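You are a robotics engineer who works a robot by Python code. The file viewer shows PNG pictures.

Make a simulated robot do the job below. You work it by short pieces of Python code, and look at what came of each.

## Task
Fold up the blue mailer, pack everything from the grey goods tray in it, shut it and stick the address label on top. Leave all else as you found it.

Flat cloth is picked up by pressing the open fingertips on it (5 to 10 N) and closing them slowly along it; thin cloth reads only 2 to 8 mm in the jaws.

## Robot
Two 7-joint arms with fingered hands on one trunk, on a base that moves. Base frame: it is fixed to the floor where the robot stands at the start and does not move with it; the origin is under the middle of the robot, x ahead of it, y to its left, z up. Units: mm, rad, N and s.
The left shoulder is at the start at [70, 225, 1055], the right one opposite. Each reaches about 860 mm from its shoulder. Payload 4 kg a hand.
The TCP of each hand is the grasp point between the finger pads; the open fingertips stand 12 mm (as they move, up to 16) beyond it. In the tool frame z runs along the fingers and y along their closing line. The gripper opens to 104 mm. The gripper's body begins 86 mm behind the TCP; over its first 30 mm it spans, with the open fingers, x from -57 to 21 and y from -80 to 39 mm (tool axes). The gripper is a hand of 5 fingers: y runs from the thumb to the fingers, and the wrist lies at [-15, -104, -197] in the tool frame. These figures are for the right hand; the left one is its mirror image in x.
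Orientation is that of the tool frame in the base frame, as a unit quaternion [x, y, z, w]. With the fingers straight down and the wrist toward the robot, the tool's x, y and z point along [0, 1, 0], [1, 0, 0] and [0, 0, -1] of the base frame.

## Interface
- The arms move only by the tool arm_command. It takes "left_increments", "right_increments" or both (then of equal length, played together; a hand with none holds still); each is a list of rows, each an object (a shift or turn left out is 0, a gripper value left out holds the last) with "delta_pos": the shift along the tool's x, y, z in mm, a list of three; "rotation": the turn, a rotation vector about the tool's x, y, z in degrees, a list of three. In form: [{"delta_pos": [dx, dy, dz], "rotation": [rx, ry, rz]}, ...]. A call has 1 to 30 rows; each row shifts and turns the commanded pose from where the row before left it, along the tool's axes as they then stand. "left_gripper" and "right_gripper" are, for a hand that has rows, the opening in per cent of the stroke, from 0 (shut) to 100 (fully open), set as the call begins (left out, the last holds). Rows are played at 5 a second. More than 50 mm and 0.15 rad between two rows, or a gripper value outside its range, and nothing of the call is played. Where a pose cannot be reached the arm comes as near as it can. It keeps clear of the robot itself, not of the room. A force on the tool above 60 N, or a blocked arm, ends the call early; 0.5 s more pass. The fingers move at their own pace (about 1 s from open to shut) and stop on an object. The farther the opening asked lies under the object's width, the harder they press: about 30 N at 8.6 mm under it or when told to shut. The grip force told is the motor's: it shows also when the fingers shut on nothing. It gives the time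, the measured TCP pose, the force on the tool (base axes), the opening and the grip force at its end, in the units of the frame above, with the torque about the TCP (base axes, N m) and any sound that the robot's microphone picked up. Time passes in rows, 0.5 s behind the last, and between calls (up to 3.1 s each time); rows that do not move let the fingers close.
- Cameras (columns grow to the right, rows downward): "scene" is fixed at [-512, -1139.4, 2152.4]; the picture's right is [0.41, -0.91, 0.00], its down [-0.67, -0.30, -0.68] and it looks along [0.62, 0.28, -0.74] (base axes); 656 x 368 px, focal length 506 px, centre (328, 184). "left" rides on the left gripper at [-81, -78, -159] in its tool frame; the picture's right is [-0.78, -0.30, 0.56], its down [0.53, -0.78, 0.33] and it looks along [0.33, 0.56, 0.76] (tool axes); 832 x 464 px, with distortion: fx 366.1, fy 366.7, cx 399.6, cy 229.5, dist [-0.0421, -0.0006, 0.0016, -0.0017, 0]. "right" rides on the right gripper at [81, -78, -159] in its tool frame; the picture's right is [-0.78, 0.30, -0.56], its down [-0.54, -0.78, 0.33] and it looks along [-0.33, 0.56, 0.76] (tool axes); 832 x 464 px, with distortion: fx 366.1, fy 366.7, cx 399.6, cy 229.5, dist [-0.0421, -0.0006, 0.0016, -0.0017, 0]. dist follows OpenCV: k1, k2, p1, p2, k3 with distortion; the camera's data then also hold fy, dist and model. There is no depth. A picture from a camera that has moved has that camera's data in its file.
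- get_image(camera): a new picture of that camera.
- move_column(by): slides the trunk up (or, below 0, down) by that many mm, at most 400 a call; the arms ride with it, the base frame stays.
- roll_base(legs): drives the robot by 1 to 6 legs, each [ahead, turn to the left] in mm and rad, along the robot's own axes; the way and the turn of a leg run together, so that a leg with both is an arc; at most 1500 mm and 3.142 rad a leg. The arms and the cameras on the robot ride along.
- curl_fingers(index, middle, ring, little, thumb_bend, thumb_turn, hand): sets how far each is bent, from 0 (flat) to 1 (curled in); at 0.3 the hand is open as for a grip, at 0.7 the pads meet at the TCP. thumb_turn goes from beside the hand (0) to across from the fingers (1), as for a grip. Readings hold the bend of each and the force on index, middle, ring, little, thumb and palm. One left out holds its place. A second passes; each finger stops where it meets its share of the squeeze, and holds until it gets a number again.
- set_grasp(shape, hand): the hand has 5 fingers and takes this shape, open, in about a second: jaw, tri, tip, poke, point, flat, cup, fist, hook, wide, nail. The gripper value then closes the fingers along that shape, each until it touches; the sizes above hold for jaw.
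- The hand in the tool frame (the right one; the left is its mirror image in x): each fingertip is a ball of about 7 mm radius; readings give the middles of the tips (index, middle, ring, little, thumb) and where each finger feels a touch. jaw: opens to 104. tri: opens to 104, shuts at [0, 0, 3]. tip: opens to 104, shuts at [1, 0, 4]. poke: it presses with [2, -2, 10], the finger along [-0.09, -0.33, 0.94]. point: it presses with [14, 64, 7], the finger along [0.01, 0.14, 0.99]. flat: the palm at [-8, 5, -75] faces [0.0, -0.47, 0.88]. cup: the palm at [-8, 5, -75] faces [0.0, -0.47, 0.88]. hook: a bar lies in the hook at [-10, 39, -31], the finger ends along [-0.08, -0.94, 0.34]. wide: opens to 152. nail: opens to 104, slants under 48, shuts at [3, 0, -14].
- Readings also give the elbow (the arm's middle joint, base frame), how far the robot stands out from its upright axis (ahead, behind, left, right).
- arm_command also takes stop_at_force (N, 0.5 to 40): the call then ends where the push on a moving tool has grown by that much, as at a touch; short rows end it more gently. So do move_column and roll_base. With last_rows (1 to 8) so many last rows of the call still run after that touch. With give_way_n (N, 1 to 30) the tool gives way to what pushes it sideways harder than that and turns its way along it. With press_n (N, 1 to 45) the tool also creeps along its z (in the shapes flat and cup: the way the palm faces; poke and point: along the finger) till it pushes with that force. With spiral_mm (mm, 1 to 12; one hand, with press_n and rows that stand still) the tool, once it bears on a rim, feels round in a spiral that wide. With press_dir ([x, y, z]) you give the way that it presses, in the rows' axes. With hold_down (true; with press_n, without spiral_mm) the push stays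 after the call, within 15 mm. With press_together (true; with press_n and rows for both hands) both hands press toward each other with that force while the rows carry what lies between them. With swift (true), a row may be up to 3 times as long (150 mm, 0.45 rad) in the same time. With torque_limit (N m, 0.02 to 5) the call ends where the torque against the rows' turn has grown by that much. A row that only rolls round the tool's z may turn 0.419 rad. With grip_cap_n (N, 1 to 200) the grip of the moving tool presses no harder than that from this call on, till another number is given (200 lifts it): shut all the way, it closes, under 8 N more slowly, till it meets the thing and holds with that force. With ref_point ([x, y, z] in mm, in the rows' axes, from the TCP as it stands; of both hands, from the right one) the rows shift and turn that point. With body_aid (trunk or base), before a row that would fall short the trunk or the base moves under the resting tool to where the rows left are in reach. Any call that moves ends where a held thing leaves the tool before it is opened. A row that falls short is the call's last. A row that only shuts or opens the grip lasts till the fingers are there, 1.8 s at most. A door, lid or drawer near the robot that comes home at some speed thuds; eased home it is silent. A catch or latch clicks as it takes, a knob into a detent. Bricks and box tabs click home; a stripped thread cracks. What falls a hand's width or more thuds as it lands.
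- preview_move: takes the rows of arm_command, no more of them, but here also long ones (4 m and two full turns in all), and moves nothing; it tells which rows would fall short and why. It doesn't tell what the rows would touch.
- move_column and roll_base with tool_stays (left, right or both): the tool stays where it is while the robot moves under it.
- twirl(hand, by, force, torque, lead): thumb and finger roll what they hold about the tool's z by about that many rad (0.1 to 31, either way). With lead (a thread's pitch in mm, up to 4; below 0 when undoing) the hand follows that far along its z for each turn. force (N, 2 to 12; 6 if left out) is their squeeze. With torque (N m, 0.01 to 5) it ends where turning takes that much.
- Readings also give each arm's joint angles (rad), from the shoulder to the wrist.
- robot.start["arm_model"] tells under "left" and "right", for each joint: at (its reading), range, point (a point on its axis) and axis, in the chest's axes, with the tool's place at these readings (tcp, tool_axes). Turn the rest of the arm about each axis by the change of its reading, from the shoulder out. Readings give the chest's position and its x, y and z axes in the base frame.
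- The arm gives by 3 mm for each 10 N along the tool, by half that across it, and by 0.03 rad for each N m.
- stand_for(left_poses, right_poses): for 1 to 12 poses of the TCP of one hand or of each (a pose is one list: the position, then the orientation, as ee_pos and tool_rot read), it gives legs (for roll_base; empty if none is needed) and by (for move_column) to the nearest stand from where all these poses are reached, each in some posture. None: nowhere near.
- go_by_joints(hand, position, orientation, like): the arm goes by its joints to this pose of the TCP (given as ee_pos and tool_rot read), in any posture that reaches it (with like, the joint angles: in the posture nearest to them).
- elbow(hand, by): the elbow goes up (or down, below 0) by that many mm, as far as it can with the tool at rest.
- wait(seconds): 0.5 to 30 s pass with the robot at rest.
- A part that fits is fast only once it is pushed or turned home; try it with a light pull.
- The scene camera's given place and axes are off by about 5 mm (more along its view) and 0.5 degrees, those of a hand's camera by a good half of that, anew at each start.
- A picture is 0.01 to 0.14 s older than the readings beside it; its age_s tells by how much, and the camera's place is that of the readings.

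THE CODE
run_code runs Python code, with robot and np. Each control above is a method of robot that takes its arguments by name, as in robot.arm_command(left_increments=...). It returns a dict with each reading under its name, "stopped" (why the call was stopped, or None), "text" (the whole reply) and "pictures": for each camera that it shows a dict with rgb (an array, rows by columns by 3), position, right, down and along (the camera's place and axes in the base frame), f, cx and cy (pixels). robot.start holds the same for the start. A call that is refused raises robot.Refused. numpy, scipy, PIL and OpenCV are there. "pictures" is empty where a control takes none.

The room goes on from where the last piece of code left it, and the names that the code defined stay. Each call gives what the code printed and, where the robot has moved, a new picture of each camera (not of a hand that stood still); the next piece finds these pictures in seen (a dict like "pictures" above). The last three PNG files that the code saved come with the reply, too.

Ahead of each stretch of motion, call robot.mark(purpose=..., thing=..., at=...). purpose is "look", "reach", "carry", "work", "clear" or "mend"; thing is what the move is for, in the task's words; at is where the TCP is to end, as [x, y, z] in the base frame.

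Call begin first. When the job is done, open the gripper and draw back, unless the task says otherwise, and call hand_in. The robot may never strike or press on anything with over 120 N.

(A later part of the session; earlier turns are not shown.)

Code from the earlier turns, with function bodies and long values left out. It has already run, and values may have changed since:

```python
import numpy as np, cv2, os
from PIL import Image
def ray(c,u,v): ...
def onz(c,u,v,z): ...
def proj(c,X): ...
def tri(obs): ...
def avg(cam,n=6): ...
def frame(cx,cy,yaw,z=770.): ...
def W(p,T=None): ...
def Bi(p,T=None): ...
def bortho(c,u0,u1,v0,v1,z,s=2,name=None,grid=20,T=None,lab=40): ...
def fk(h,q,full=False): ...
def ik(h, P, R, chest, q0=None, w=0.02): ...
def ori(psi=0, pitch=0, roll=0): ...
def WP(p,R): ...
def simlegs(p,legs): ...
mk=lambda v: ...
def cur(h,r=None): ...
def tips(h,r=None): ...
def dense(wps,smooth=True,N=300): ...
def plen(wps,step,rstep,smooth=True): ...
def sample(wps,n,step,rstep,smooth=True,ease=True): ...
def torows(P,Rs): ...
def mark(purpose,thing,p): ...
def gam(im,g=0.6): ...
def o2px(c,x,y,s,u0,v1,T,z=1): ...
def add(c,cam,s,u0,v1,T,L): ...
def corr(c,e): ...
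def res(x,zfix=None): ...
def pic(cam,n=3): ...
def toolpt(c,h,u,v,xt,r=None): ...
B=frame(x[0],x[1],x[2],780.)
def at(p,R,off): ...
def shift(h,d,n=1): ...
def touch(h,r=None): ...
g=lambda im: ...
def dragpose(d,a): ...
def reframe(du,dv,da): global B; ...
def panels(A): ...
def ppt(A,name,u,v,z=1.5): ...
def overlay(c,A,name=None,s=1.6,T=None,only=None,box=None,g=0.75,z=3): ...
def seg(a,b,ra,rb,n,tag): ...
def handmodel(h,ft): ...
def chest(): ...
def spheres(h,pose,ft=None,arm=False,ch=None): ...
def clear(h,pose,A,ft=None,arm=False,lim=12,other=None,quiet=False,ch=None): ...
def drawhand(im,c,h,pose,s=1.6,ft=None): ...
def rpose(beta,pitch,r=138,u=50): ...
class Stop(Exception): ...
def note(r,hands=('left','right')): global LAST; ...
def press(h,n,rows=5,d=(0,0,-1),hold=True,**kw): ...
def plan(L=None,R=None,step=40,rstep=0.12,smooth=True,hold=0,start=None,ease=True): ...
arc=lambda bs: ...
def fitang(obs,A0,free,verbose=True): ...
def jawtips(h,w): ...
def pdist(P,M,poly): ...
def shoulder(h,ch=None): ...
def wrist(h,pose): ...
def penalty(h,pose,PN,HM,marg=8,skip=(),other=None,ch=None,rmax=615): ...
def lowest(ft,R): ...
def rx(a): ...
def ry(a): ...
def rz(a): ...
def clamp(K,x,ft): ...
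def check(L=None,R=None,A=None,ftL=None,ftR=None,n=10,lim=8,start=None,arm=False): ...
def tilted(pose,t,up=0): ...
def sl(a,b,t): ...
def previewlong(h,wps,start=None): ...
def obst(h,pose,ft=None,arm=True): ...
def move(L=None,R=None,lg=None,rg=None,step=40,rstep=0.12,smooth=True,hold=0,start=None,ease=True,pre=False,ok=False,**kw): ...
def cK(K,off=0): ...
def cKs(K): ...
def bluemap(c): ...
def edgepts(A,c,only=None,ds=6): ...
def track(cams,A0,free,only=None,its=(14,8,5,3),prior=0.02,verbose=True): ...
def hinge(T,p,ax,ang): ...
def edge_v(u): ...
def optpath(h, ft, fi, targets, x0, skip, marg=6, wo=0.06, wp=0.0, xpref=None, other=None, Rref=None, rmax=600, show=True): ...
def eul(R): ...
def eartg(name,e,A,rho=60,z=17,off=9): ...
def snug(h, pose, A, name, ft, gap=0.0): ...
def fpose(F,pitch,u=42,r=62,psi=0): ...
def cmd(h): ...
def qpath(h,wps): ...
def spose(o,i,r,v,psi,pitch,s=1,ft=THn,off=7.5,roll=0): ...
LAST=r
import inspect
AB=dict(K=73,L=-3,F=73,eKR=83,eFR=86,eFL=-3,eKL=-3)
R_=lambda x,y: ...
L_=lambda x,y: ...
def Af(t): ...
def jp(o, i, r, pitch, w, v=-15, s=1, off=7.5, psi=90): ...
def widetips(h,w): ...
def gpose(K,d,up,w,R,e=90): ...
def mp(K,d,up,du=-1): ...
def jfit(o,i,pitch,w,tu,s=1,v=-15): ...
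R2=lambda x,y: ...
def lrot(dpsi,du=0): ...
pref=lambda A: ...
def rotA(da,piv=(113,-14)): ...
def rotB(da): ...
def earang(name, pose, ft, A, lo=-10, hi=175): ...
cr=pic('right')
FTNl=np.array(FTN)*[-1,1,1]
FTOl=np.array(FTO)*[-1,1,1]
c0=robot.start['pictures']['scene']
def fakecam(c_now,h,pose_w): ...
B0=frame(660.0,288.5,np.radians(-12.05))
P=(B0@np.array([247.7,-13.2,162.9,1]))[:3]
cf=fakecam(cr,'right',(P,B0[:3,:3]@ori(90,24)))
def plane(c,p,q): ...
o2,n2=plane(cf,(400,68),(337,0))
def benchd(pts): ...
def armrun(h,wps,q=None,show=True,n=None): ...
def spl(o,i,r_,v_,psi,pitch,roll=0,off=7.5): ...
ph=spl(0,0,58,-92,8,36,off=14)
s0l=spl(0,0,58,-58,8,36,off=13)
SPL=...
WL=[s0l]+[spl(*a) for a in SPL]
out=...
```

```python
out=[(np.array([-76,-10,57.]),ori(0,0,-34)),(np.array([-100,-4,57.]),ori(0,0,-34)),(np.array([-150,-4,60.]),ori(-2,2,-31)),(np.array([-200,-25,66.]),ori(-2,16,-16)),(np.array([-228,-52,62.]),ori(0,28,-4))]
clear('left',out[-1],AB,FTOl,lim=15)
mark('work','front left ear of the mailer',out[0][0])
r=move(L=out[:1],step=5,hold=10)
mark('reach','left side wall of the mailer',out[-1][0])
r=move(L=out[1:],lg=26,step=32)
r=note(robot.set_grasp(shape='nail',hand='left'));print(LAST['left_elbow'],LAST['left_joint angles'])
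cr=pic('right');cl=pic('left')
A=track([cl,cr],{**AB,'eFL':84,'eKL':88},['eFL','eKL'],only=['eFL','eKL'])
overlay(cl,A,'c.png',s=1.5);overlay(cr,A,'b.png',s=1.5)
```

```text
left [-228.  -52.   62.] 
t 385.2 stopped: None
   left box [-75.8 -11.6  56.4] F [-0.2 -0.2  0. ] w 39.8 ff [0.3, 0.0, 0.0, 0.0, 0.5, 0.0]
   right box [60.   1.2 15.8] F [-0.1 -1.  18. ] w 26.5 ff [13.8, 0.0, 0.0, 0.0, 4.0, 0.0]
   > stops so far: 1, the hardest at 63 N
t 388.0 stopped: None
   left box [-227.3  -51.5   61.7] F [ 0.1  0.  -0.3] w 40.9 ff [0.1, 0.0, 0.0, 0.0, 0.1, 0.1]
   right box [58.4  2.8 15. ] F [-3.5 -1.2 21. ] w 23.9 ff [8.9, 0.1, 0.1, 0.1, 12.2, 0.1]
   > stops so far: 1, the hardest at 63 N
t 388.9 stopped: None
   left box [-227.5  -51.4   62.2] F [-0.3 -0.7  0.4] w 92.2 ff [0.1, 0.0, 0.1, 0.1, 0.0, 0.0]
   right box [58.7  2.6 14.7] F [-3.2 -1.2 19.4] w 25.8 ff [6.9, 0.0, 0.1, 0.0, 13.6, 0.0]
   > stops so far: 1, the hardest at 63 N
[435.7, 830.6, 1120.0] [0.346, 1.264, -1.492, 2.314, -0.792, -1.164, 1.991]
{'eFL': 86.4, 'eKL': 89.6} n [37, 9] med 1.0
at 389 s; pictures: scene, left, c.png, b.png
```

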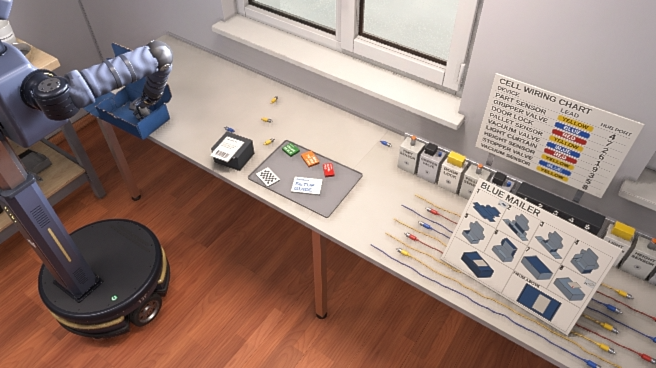

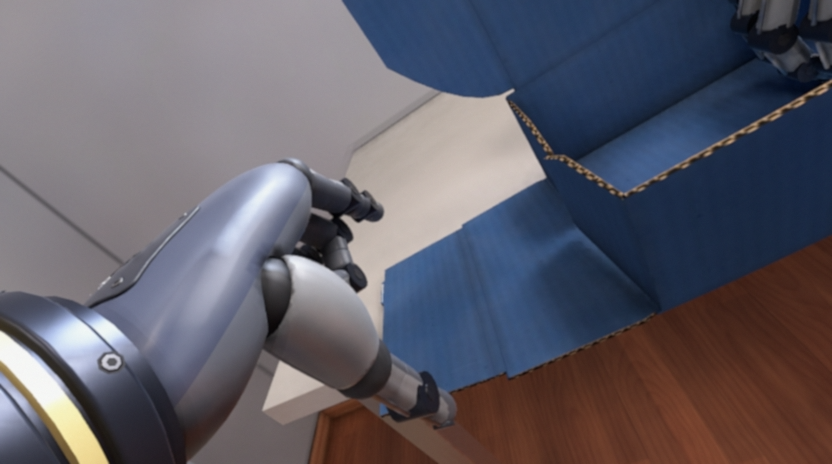

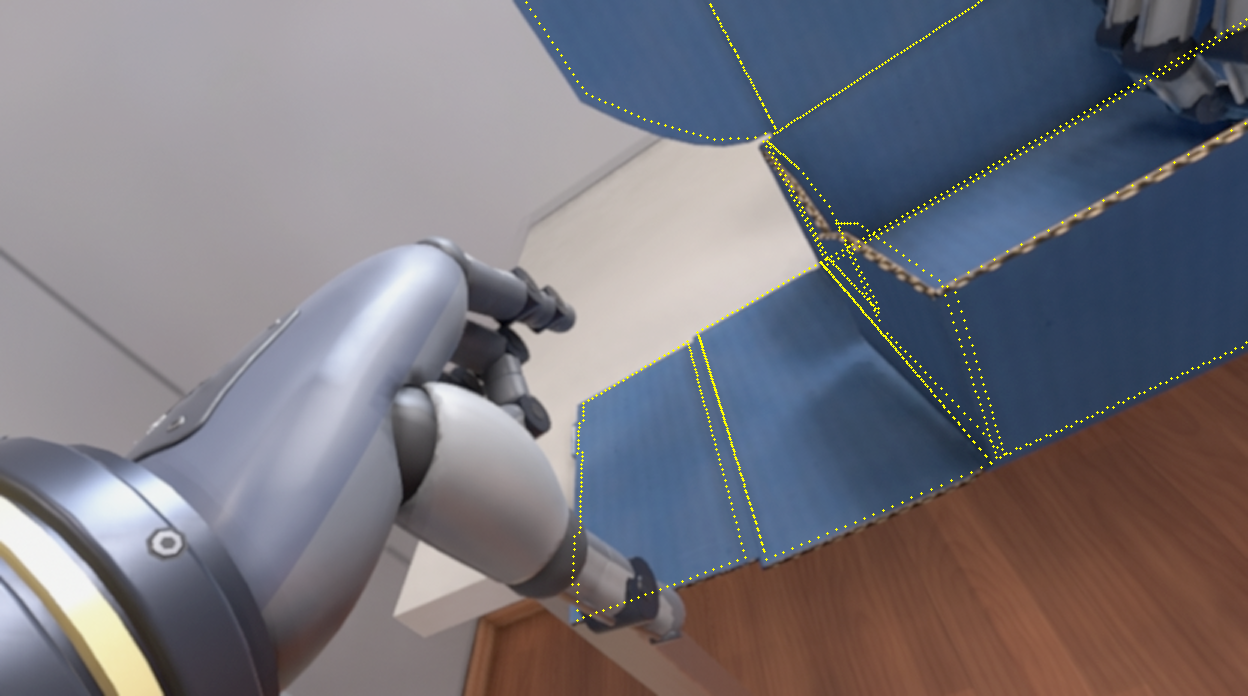

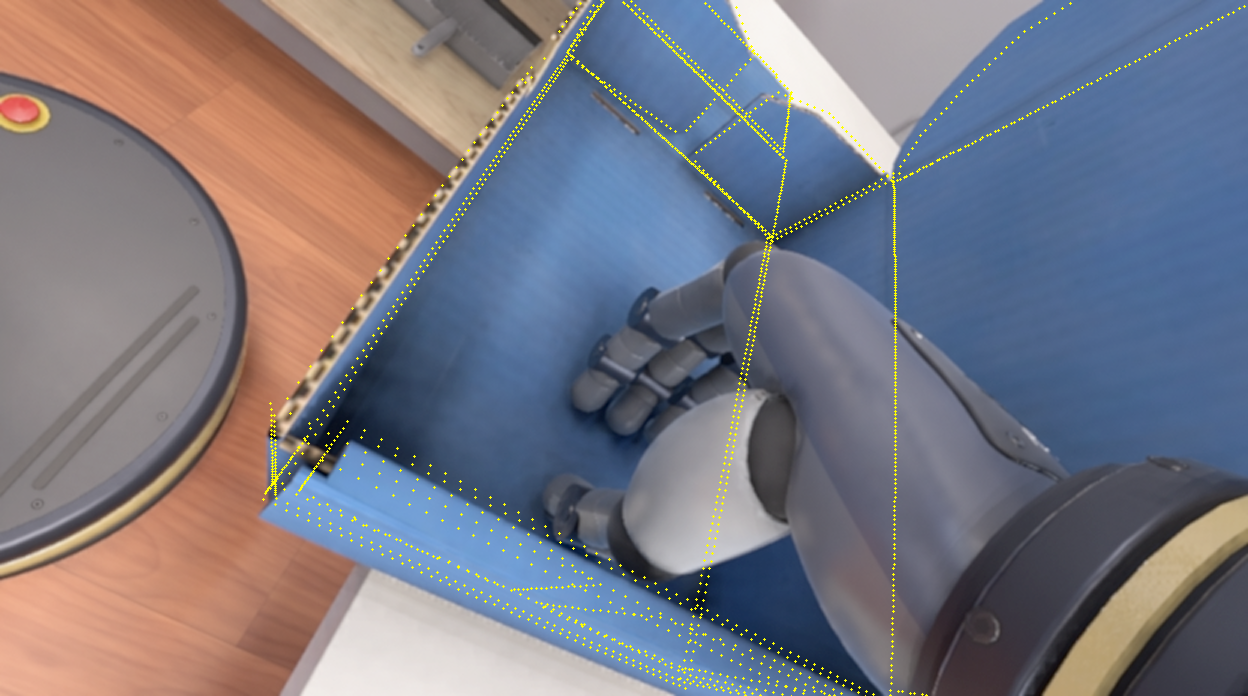

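```python
AB.update(eFL=86,eKL=88,F=83.5,K=86)
ph=spl(0,0,36,-90,0,36,off=14);s0l=spl(0,0,36,-60,0,36,off=13)
SPL=[(0,0,37,-59,0,36),(15,4,46,-57,18,32),(35,8,57,-49,50,24),(60,10,60,-32,76,16),(80,12,60,-18,88,10),(87,25,60,-15,90,6),(87,50,58,-15,90,2),(87,66,56,-15,90,0)]
WL=[s0l]+[spl(*a) for a in SPL]
for a in SPL: clear('left',spl(*a),{**AB,'oL':a[0],'iL':a[1]},FTNl,lim=7,other=spheres('right',cur('right'),None))
m=armrun('left',[ph]+WL,show=False);print('bench',m)
check(L=[ph],A=AB,ftL=FTNl,n=5,lim=8)
if move(L=[ph]+WL,pre=True) and m>25:
    mark('reach','left side wall of the mailer',ph[0])
    r=move(L=[(ph[0]+[2,-4,36],ori(0,33,-1)),ph],lg=40,step=16);print(tips('left').round(1),LAST['left_elbow'])
cl=pic('left');overlay(cl,AB,'c.png',s=1.5)
```

```text
left [-243.  -27.   -2.] Ttip/iL:0 T/iL:1
left [-239.  -26.   33.] Ttip/iL:0 T/iL:1
left [-213.  -27.   81.] Ttip/iL:0 T/iL:5
left [-160.  -22.  122.] Ttip/iL:0
left [-109.  -15.  136.] Ttip/iL:-0
left [-78. -13. 133.] Ttip/iL:-0
left [-55. -13. 118.] Ttip/iL:-0
left [-45. -13. 103.] Ttip/iL:0
bench 27
19 rows: ['every row is in reach']
t 390.5 stopped: None
   left box [-241.5  -57.9   -7.6] F [-1.1 -1.5  0.2] w 41.1 ff [0.0, 0.0, 0.1, 0.0, 0.0, 0.0]
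   right box [58.2  2.7 14.6] F [-3.   0.5 19.1] w 28.1 ff [11.1, 0.0, 0.0, 0.1, 8.3, 0.1]
   > stops so far: 1, the hardest at 63 N
[[-241.   -44.2   19.3]
 [-249.8  -88.8   29.3]
 [-266.7  -96.3   33.4]
 [-276.8 -100.8   38. ]
 [-241.1  -88.6  -10.9]] [424.5, 809.5, 1070.2]
at 391 s; pictures: scene, left, c.png
```

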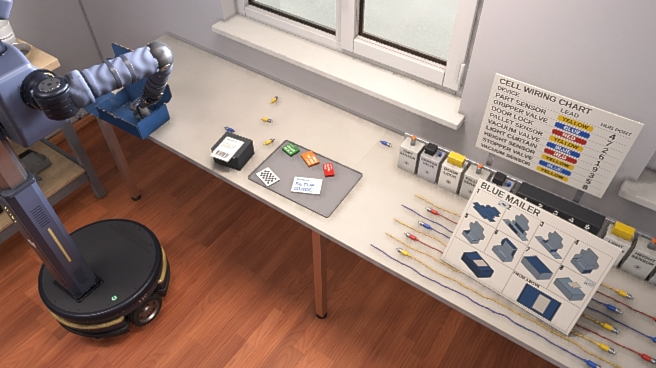

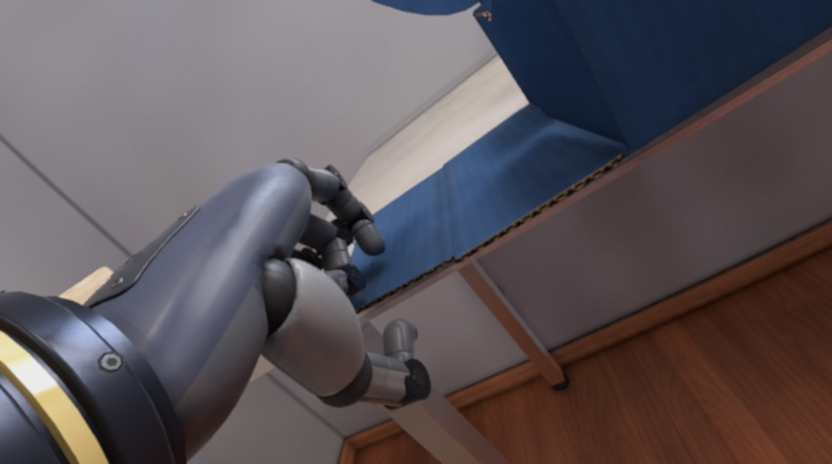

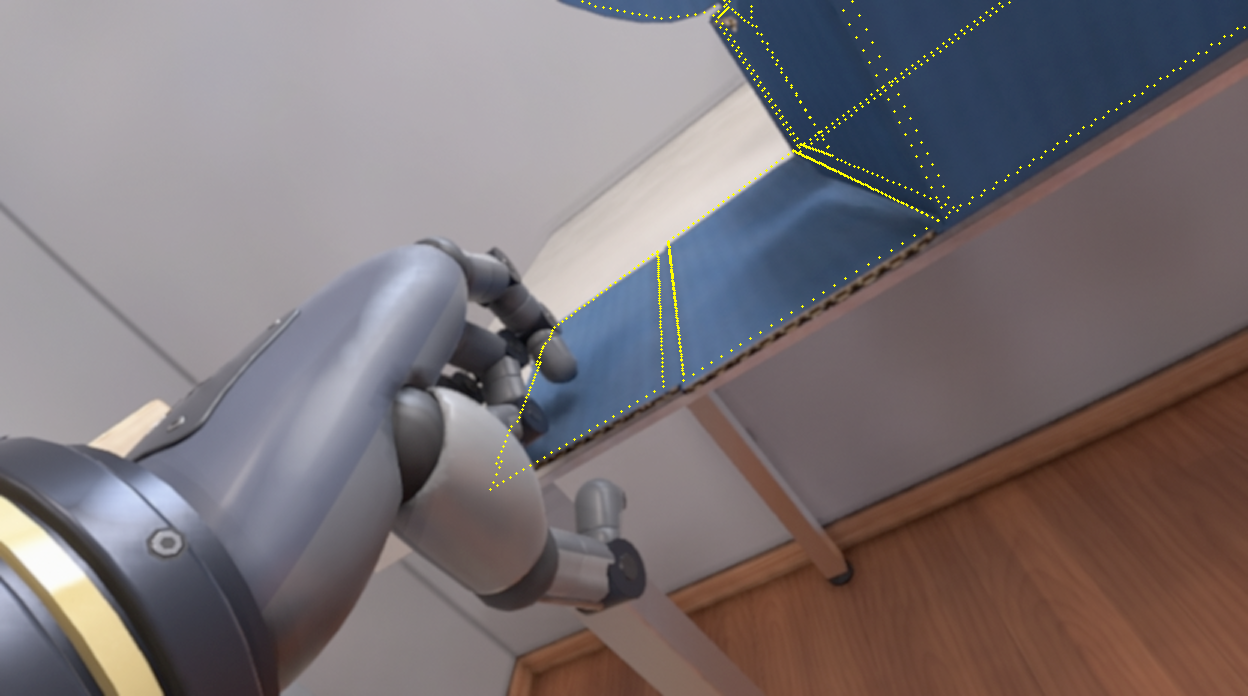

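```python
wp=WL[:5]
mark('work','left side wall of the mailer',wp[-1][0])
r=move(L=wp,step=20,rstep=0.1);touch('left');print(tips('left').round(1),LAST['left_joint angles'])
cr=pic('right');cl=pic('left')
A={**AB,'oL':56,'iL':20}
overlay(cl,A,'c.png',s=1.5);overlay(cr,A,'b.png',s=1.5)
```

```text
t 395.6 stopped: None
   left box [-160.6  -23.1  124.3] F [-1.  -0.6 -0.7] w 42.4 ff [0.0, 0.1, 0.0, 0.0, 0.7, 0.0]
   right box [59.8  3.8 15.1] F [ 0.3  0.6 21.6] w 25.8 ff [7.3, 0.1, 0.0, 0.0, 14.2, 0.0]
   > stops so far: 1, the hardest at 63 N
T at [-183.5  -32.9  134.3] off [ 8.  -0.1  3.9]
[[-138.9  -18.4  146. ]
 [-177.7  -18.7  168.9]
 [-186.9   -4.1  175. ]
 [-193.1    5.1  182. ]
 [-191.5  -32.8  130.5]] [0.227, 1.129, -0.555, 2.042, -1.391, 0.834, 2.21]
at 396 s; pictures: scene, left, c.png, b.png
```

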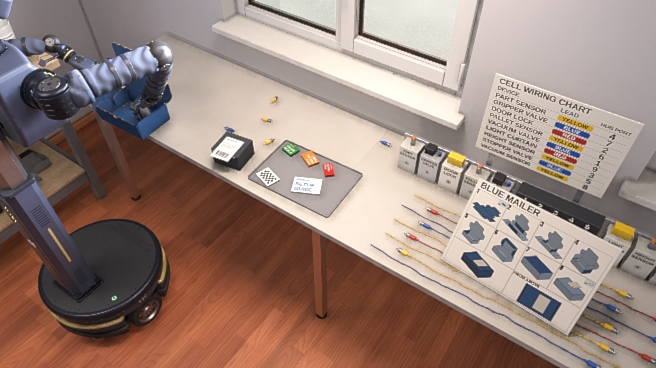

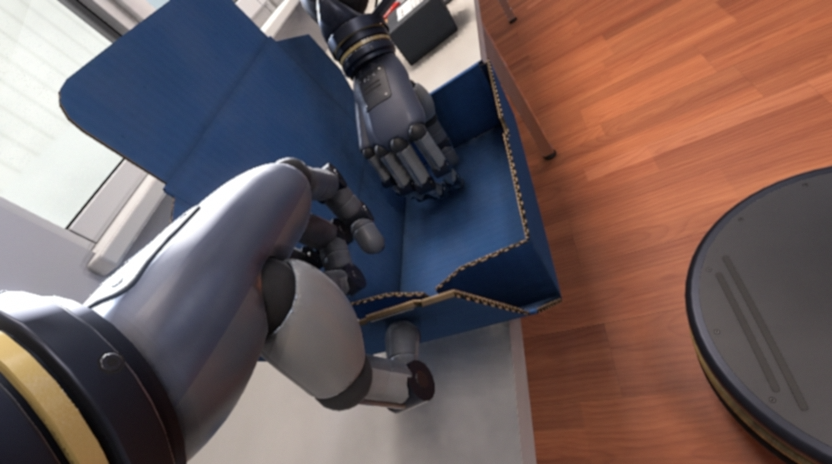

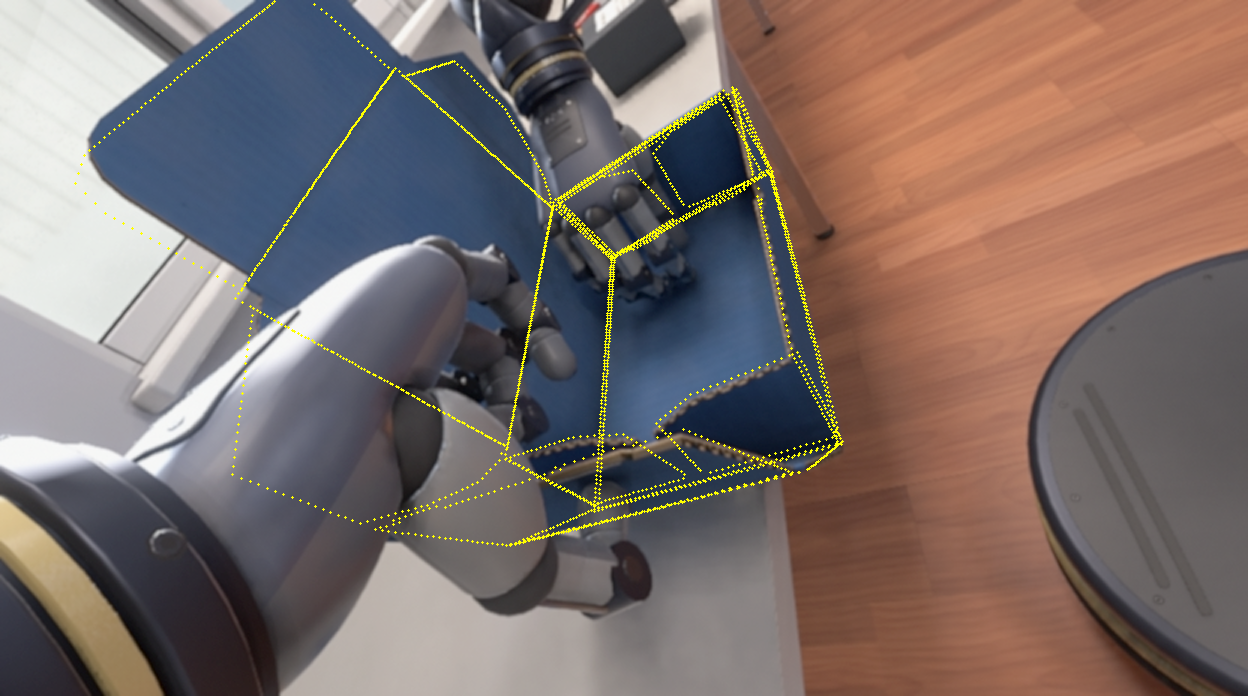

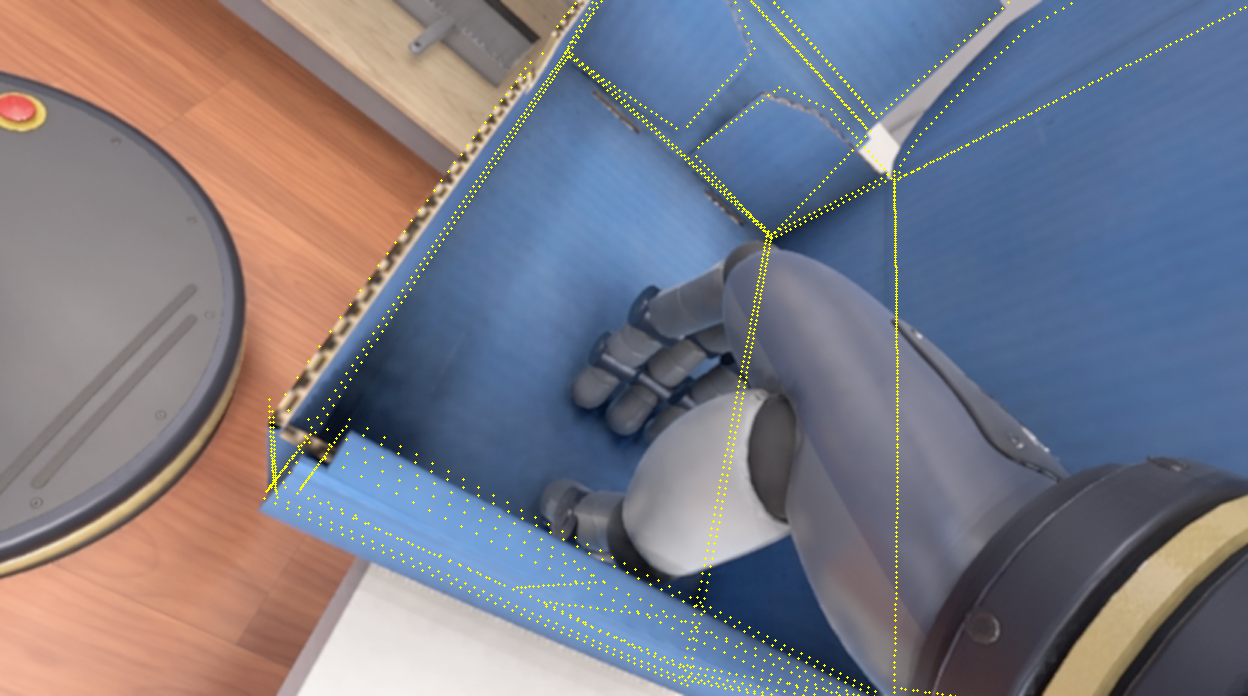

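```python
wp=WL[5:]
mark('work','left side wall of the mailer',wp[-1][0])
r=move(L=wp,step=18,hold=3);touch('left')
cl=pic('left');cr=pic('right');overlay(cl,{**AB,'oL':88,'iL':66},'a.png',s=1.5)
rel=[spl(84,50,58,-15,90,4),spl(66,40,62,-15,90,10),spl(52,32,74,-15,90,16,off=10),(np.array([-205,-15,166.]),ori(-90,20)),(np.array([-246,-15,160.]),ori(-90,24))]
m=armrun('left',rel+[jp(44,24,58,27,46,s=-1,off=17)],show=False);print('bench',m)
print(move(L=rel,pre=True))
```

```text
t 398.3 stopped: None
   left box [-45.1 -13.6 101.4] F [-0.2 -0.4  2.4] w 42.3 ff [0.0, 0.1, 0.0, 0.0, 2.0, 0.0]
   right box [59.7  3.4 15.3] F [ 1.1 -1.1 22.7] w 24.3 ff [8.1, 0.0, 0.0, 0.1, 13.8, 0.0]
   > stops so far: 1, the hardest at 63 N
T at [-67.9 -12.5 108.5] off [ 6.6  3.1 -7.6]
bench 30
6 rows: ['every row is in reach']
True
at 398 s; pictures: scene, left, a.png
```

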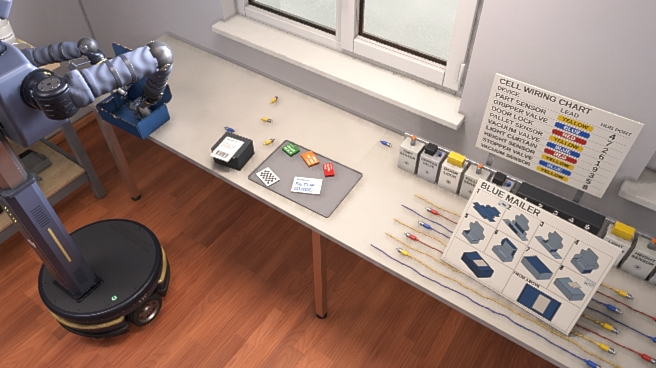

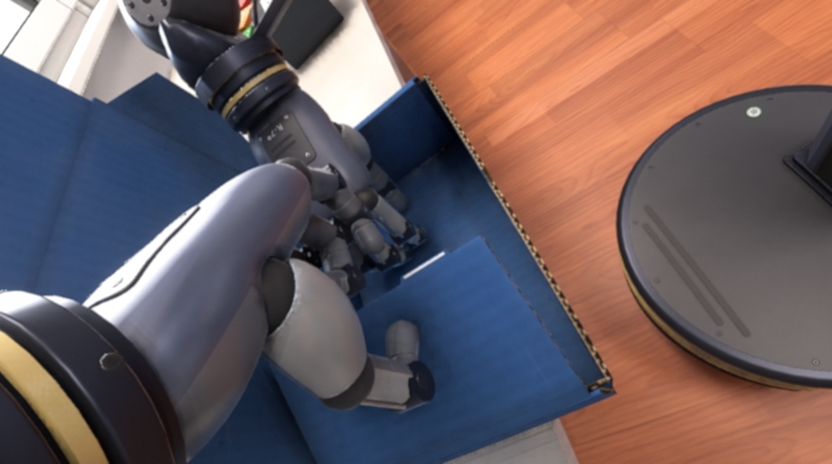

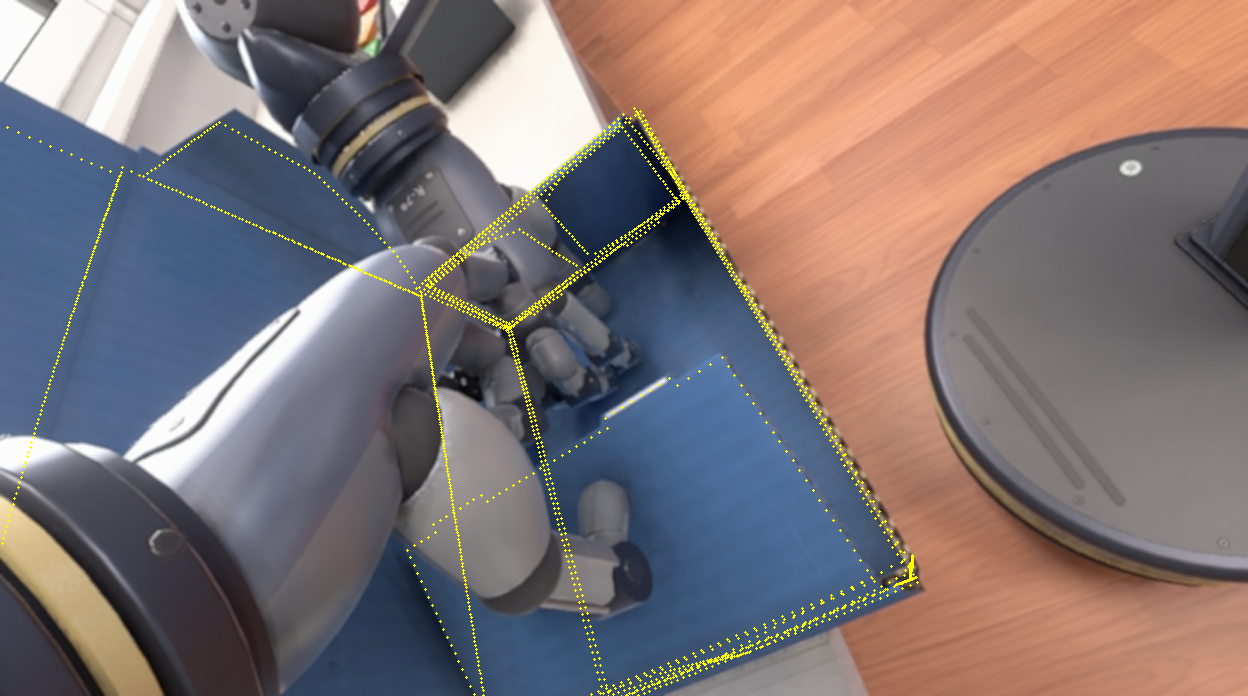

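```python
rel[-1]=(np.array([-238,-15,162.]),ori(-90,22))
mark('reach','left inner wall of the mailer',rel[-1][0])
r=move(L=rel,lg=40,step=32)
r=note(robot.set_grasp(shape='tri',hand='left'));print(LAST['left_fingertips'],LAST['left_bend'],LAST['left_elbow'])
cr=pic('right');cl=pic('left')
A=track([cr,cl],{**AB,'oL':45,'iL':24},['oL','iL'],only=['oL','iL'],its=(8,5,3))
overlay(cl,A,'c.png',s=1.5);overlay(cr,A,'b.png',s=1.5)
```

```text
t 400.2 stopped: None
   left box [-238.5  -13.6  164.1] F [-0.3 -0.2  0.5] w 43.0 ff [0.1, 0.0, 0.0, 0.0, 0.1, 0.0]
   right box [58.8  4.8 14.7] F [-1.8  1.8 20. ] w 25.5 ff [8.8, 0.1, 0.0, 0.1, 12.0, 0.1]
   > stops so far: 1, the hardest at 63 N
t 401.1 stopped: None
   left box [-237.1  -12.7  163.2] F [ 0.3 -0.5  0.7] w 99.5 ff [0.0, 0.1, 0.1, 0.2, 0.1, 0.1]
   right box [58.7  4.5 15.1] F [-2.6  0.8 21.6] w 24.3 ff [7.5, 0.0, 0.0, 0.0, 13.8, 0.1]
   > stops so far: 1, the hardest at 63 N
[[-6.2, 56.6, 2.3], [9.0, 53.5, 4.7], [24.9, -6.2, -54.5], [35.3, -8.0, -62.2], [-0.5, -58.1, 2.8]] [0.31, 0.34, 0.95, 0.96, 0.31, 0.97] [442.4, 820.8, 1105.5]
{'oL': 42.4, 'iL': 29.8} n [23, 87] med 0.98
at 403 s; pictures: scene, left, c.png, b.png
```

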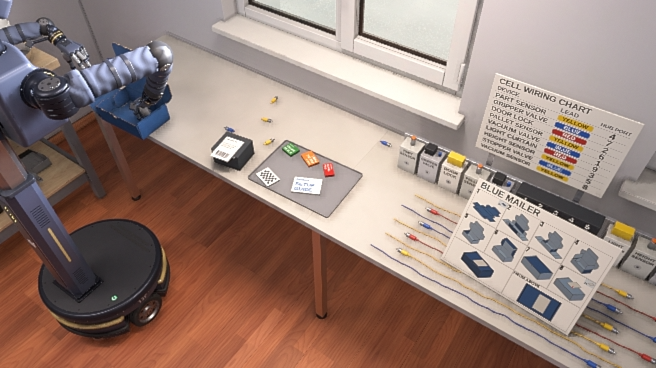

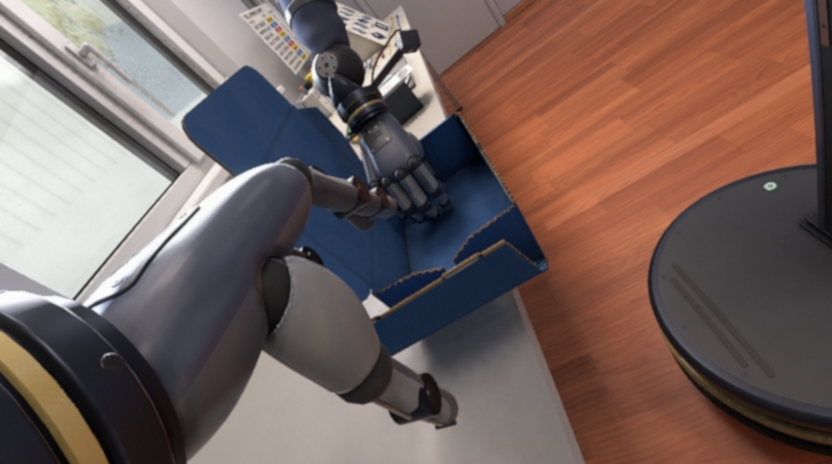

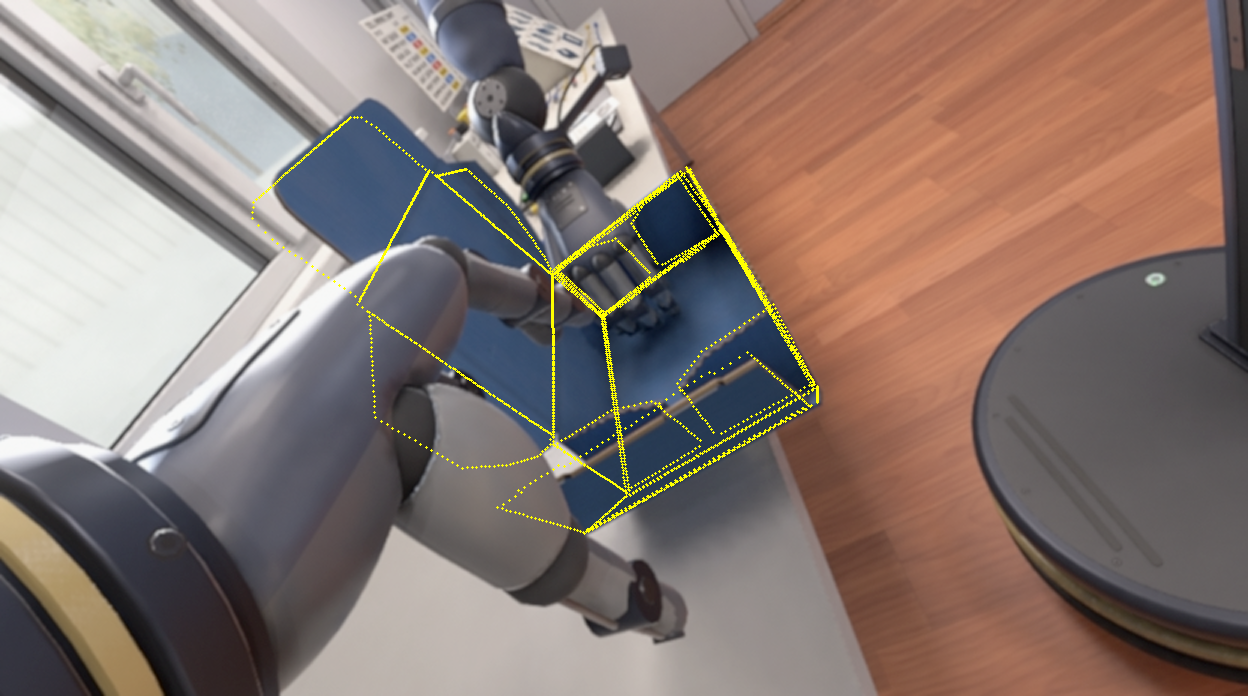

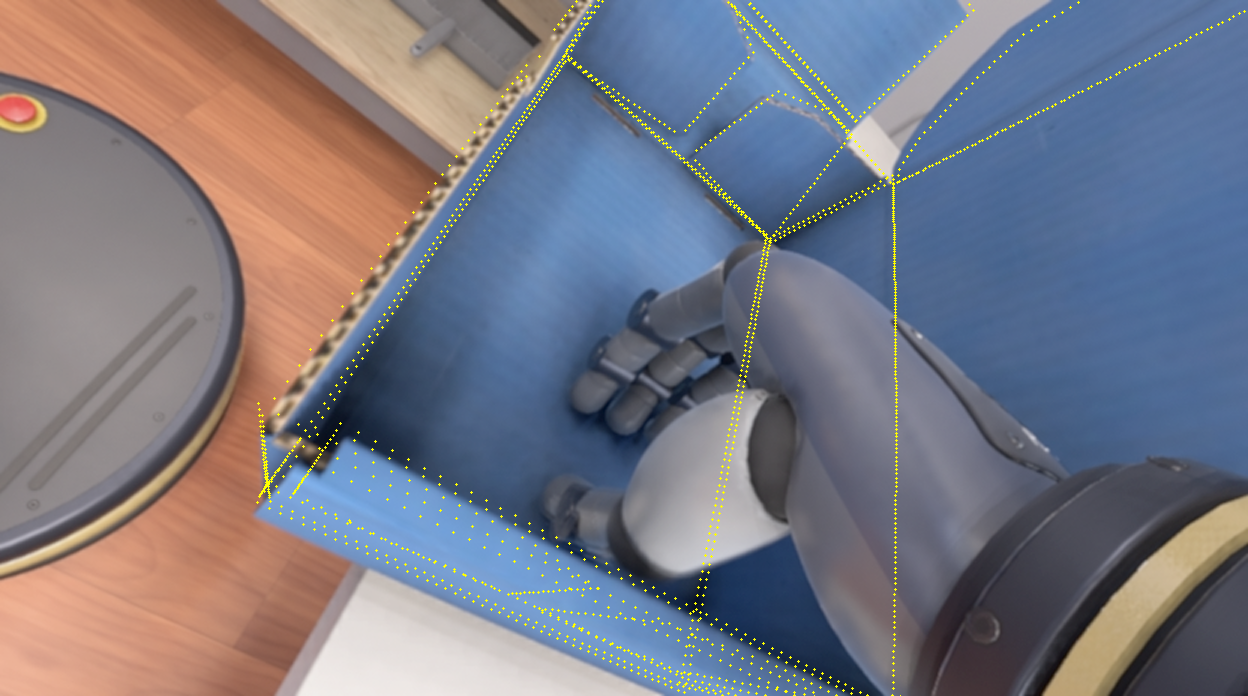

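```python
def tritips(h,w):
    t=jawtips('right',w);t[1]=[-9,5.5+w/2,4.5];t[0]=[6,7+w/2,3];t[2]=[-25,-6,-54.5];t[3]=[-35,-8,-62]
    return t*([1,1,1] if h=='right' else [-1,1,1])
w=46;ftt=tritips('left',w)
wp=[(np.array([-250,-15,134.]),ori(-90,24)),jp(42,25,60,26,w,s=-1,off=17),jp(52,27,57,28,w,s=-1),jp(70,37,50,31,w,s=-1),jp(84,58,42,34,w,s=-1)]
ps,r_=jfit(88,85,34,w,131.5,s=-1);wp.append(ps);print(r_)
wp2=[]
for o,i,p,tu in[(89,102,26,130.5),(89,118,16,130),(89,135,6,130),(89,143,2,131)]:
    ps,r_=jfit(o,i,p,w,tu,s=-1);wp2.append(ps);print(round(r_),(ps[0]+ftt@ps[1].T)[[1,4]].round().tolist(),end=' ')
    clear('left',ps,{**AB,'oL':o,'iL':i},ftt,lim=8,other=spheres('right',cur('right'),None))
for ps,(o,i) in zip(wp[1:],[(42,25),(52,27),(70,37),(84,58),(88,85)]): clear('left',ps,{**AB,'oL':o,'iL':i},ftt,lim=6)
m=armrun('left',wp+wp2,show=False);print('bench',m)
if move(L=wp+wp2,pre=True) and m>15:
    mark('work','left inner wall of the mailer',wp2[-1][0])
    r=move(L=wp,lg=44,step=20,rstep=0.09);touch('left');print(tips('left').round(1))
cr=pic('right');cl=pic('left')
A={**AB,'oL':88,'iL':85}
overlay(cl,A,'c.png',s=1.5);overlay(cr,A,'b.png',s=1.5)
```

```text
38.40005014652033
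39 [[-76.0, -6.0, 83.0], [-130.0, -15.0, 58.0]] left [-104.  -15.   75.] Mtip/iL:-1 Ttip/eFL:0 Itip/iL:1 Ttip/oL:2
44 [[-72.0, -6.0, 69.0], [-130.0, -15.0, 54.0]] left [-101.  -15.   65.] Mtip/iL:-1 Ttip/eFL:-0 Ttip/oL:1 Itip/iL:1 T/eFL:7
54 [[-71.0, -6.0, 49.0], [-130.0, -15.0, 45.0]] left [-99. -15.  51.] Mtip/iL:-1 Ttip/eFL:-0 Ttip/oL:1 Itip/iL:1 T/eFL:6 T/oL:7
60 [[-71.0, -6.0, 38.0], [-131.0, -15.0, 38.0]] left [-100.  -15.   42.] Mtip/iL:-1 Ttip/eFL:1 Itip/iL:1 Ttip/oL:2 T/eFL:6 T/oL:8
left [-250.  -15.   97.] M/iL:-2 I/iL:0
left [-218.  -15.  112.] M/iL:-7 I/iL:-5 Itip/iL:1 Mtip/iL:2
left [-167.  -15.  119.] Mtip/iL:1 Itip/iL:1 M/iL:2 I/iL:3
left [-124.  -15.  104.] Mtip/iL:0 Itip/iL:2
left [-107.  -15.   84.] Mtip/iL:-0 Ttip/eFL:1 Ttip/oL:1 Itip/iL:2
bench 32
11 rows: ['every row is in reach']
t 408.6 stopped: None
   left box [-114.8   -9.8  101.5] F [-19.   -0.6  35.8] w 45.1 ff [0.0, 0.0, 46.0, 13.1, 0.0, 0.0]
   right box [59.2  1.9 14.5] F [ 2.1  1.1 21.9] w 26.7 ff [6.9, 0.0, 0.0, 0.0, 13.9, 0.0]
   > stops so far: 1, the hardest at 63 N
R at [-160.7   11.2  148.1] off [-4.  -0.8 -4.9]
L at [-160.7   23.7  147.5] off [-1.9 -1.1 -6.4]
[[ -88.5  -18.7  114.5]
 [ -88.5   -0.9  115. ]
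 [-156.7   12.   153. ]
 [-158.8   24.7  153.9]
 [-137.7   -9.9   82.5]]
at 409 s; pictures: scene, left, c.png, b.png
```

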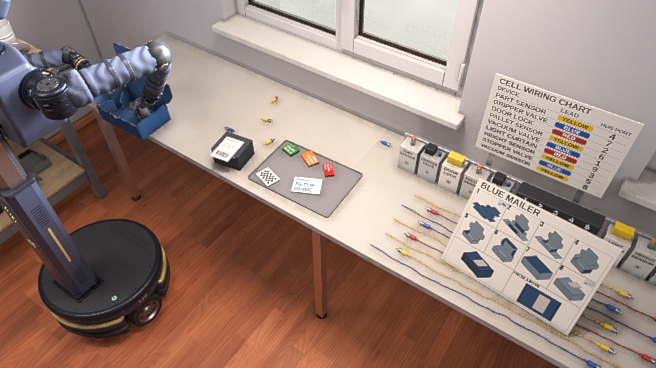

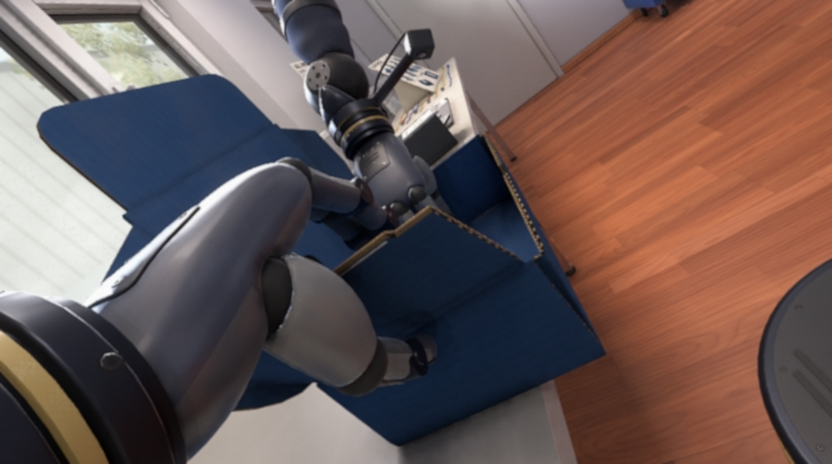

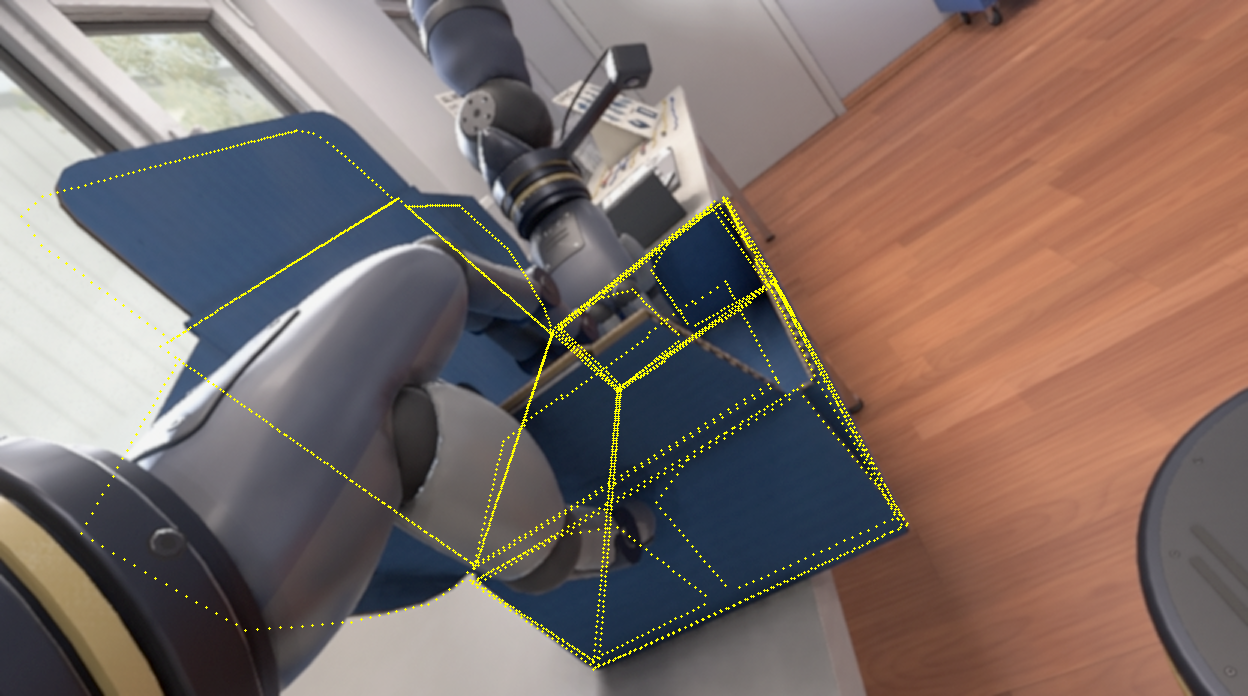

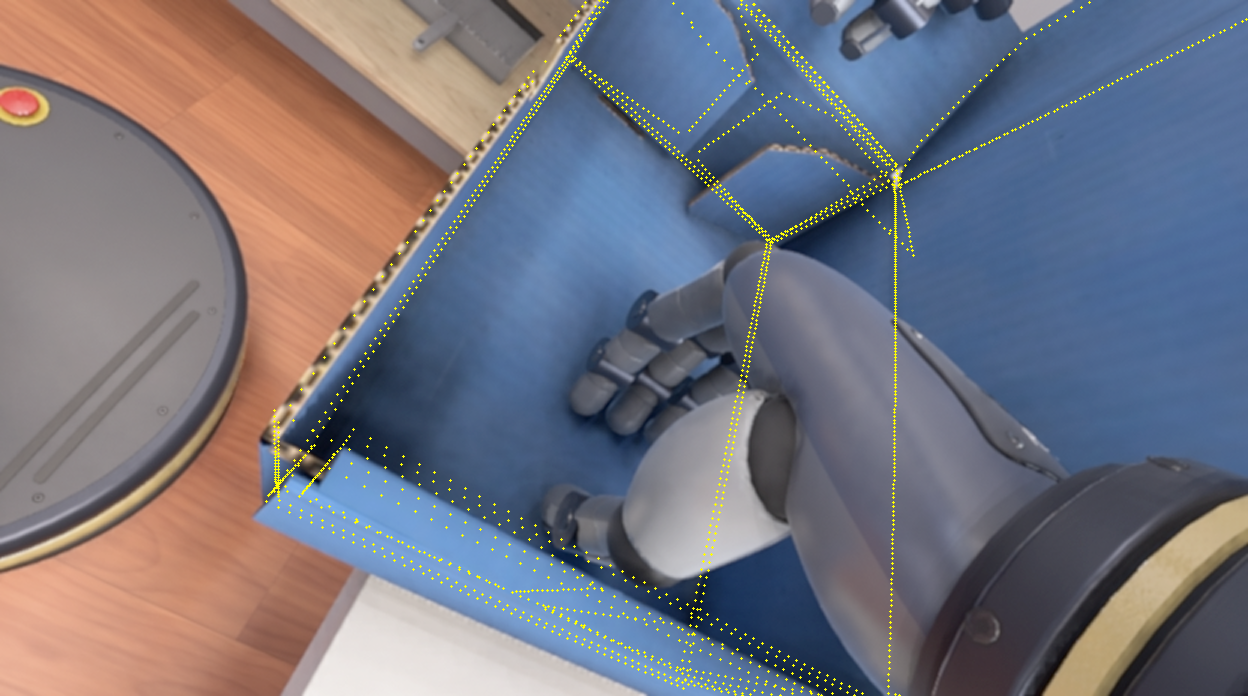

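```python
pL,RL=cur('left');print(eul(RL),cmd('left')[0],LAST['left_joint angles'])
up1=(np.array([-128,-12,128.]),ori(-90,32));up2=(np.array([-136,-13,140.]),ori(-90,30))
mark('mend','left inner wall of the mailer',up2[0])
r=move(L=[up1,up2],lg=44,step=20);touch('left');print(tips('left').round(1))
cr=pic('right');cl=pic('left')
A={**AB,'oL':72,'iL':0}
overlay(cl,A,'c.png',s=1.5);overlay(cr,A,'b.png',s=1.5)
```

```text
[-89.  34.   2.] [-102.52889363   -9.03878927   80.59683695] [0.246, 0.867, -0.555, 1.737, -1.056, 1.03, 1.644]
t 410.9 stopped: None
   left box [-142.1  -18.3  143. ] F [-0.5  0.1 -0.4] w 46.1 ff [0.1, 0.0, 0.1, 0.1, 0.3, 0.1]
   right box [61.6  2.4 14.2] F [ 2.8 -1.2 19.1] w 24.9 ff [9.4, 0.0, 0.1, 0.0, 10.3, 0.0]
   > stops so far: 1, the hardest at 63 N
T at [-159.9  -18.4  127.1] off [8.  0.3 1.9]
[[-115.2  -27.2  154.5]
 [-114.7   -9.4  153.9]
 [-175.4    7.2  186.5]
 [-179.9   18.3  192.2]
 [-167.9  -18.7  125.1]]
at 411 s; pictures: scene, left, c.png, b.png
```

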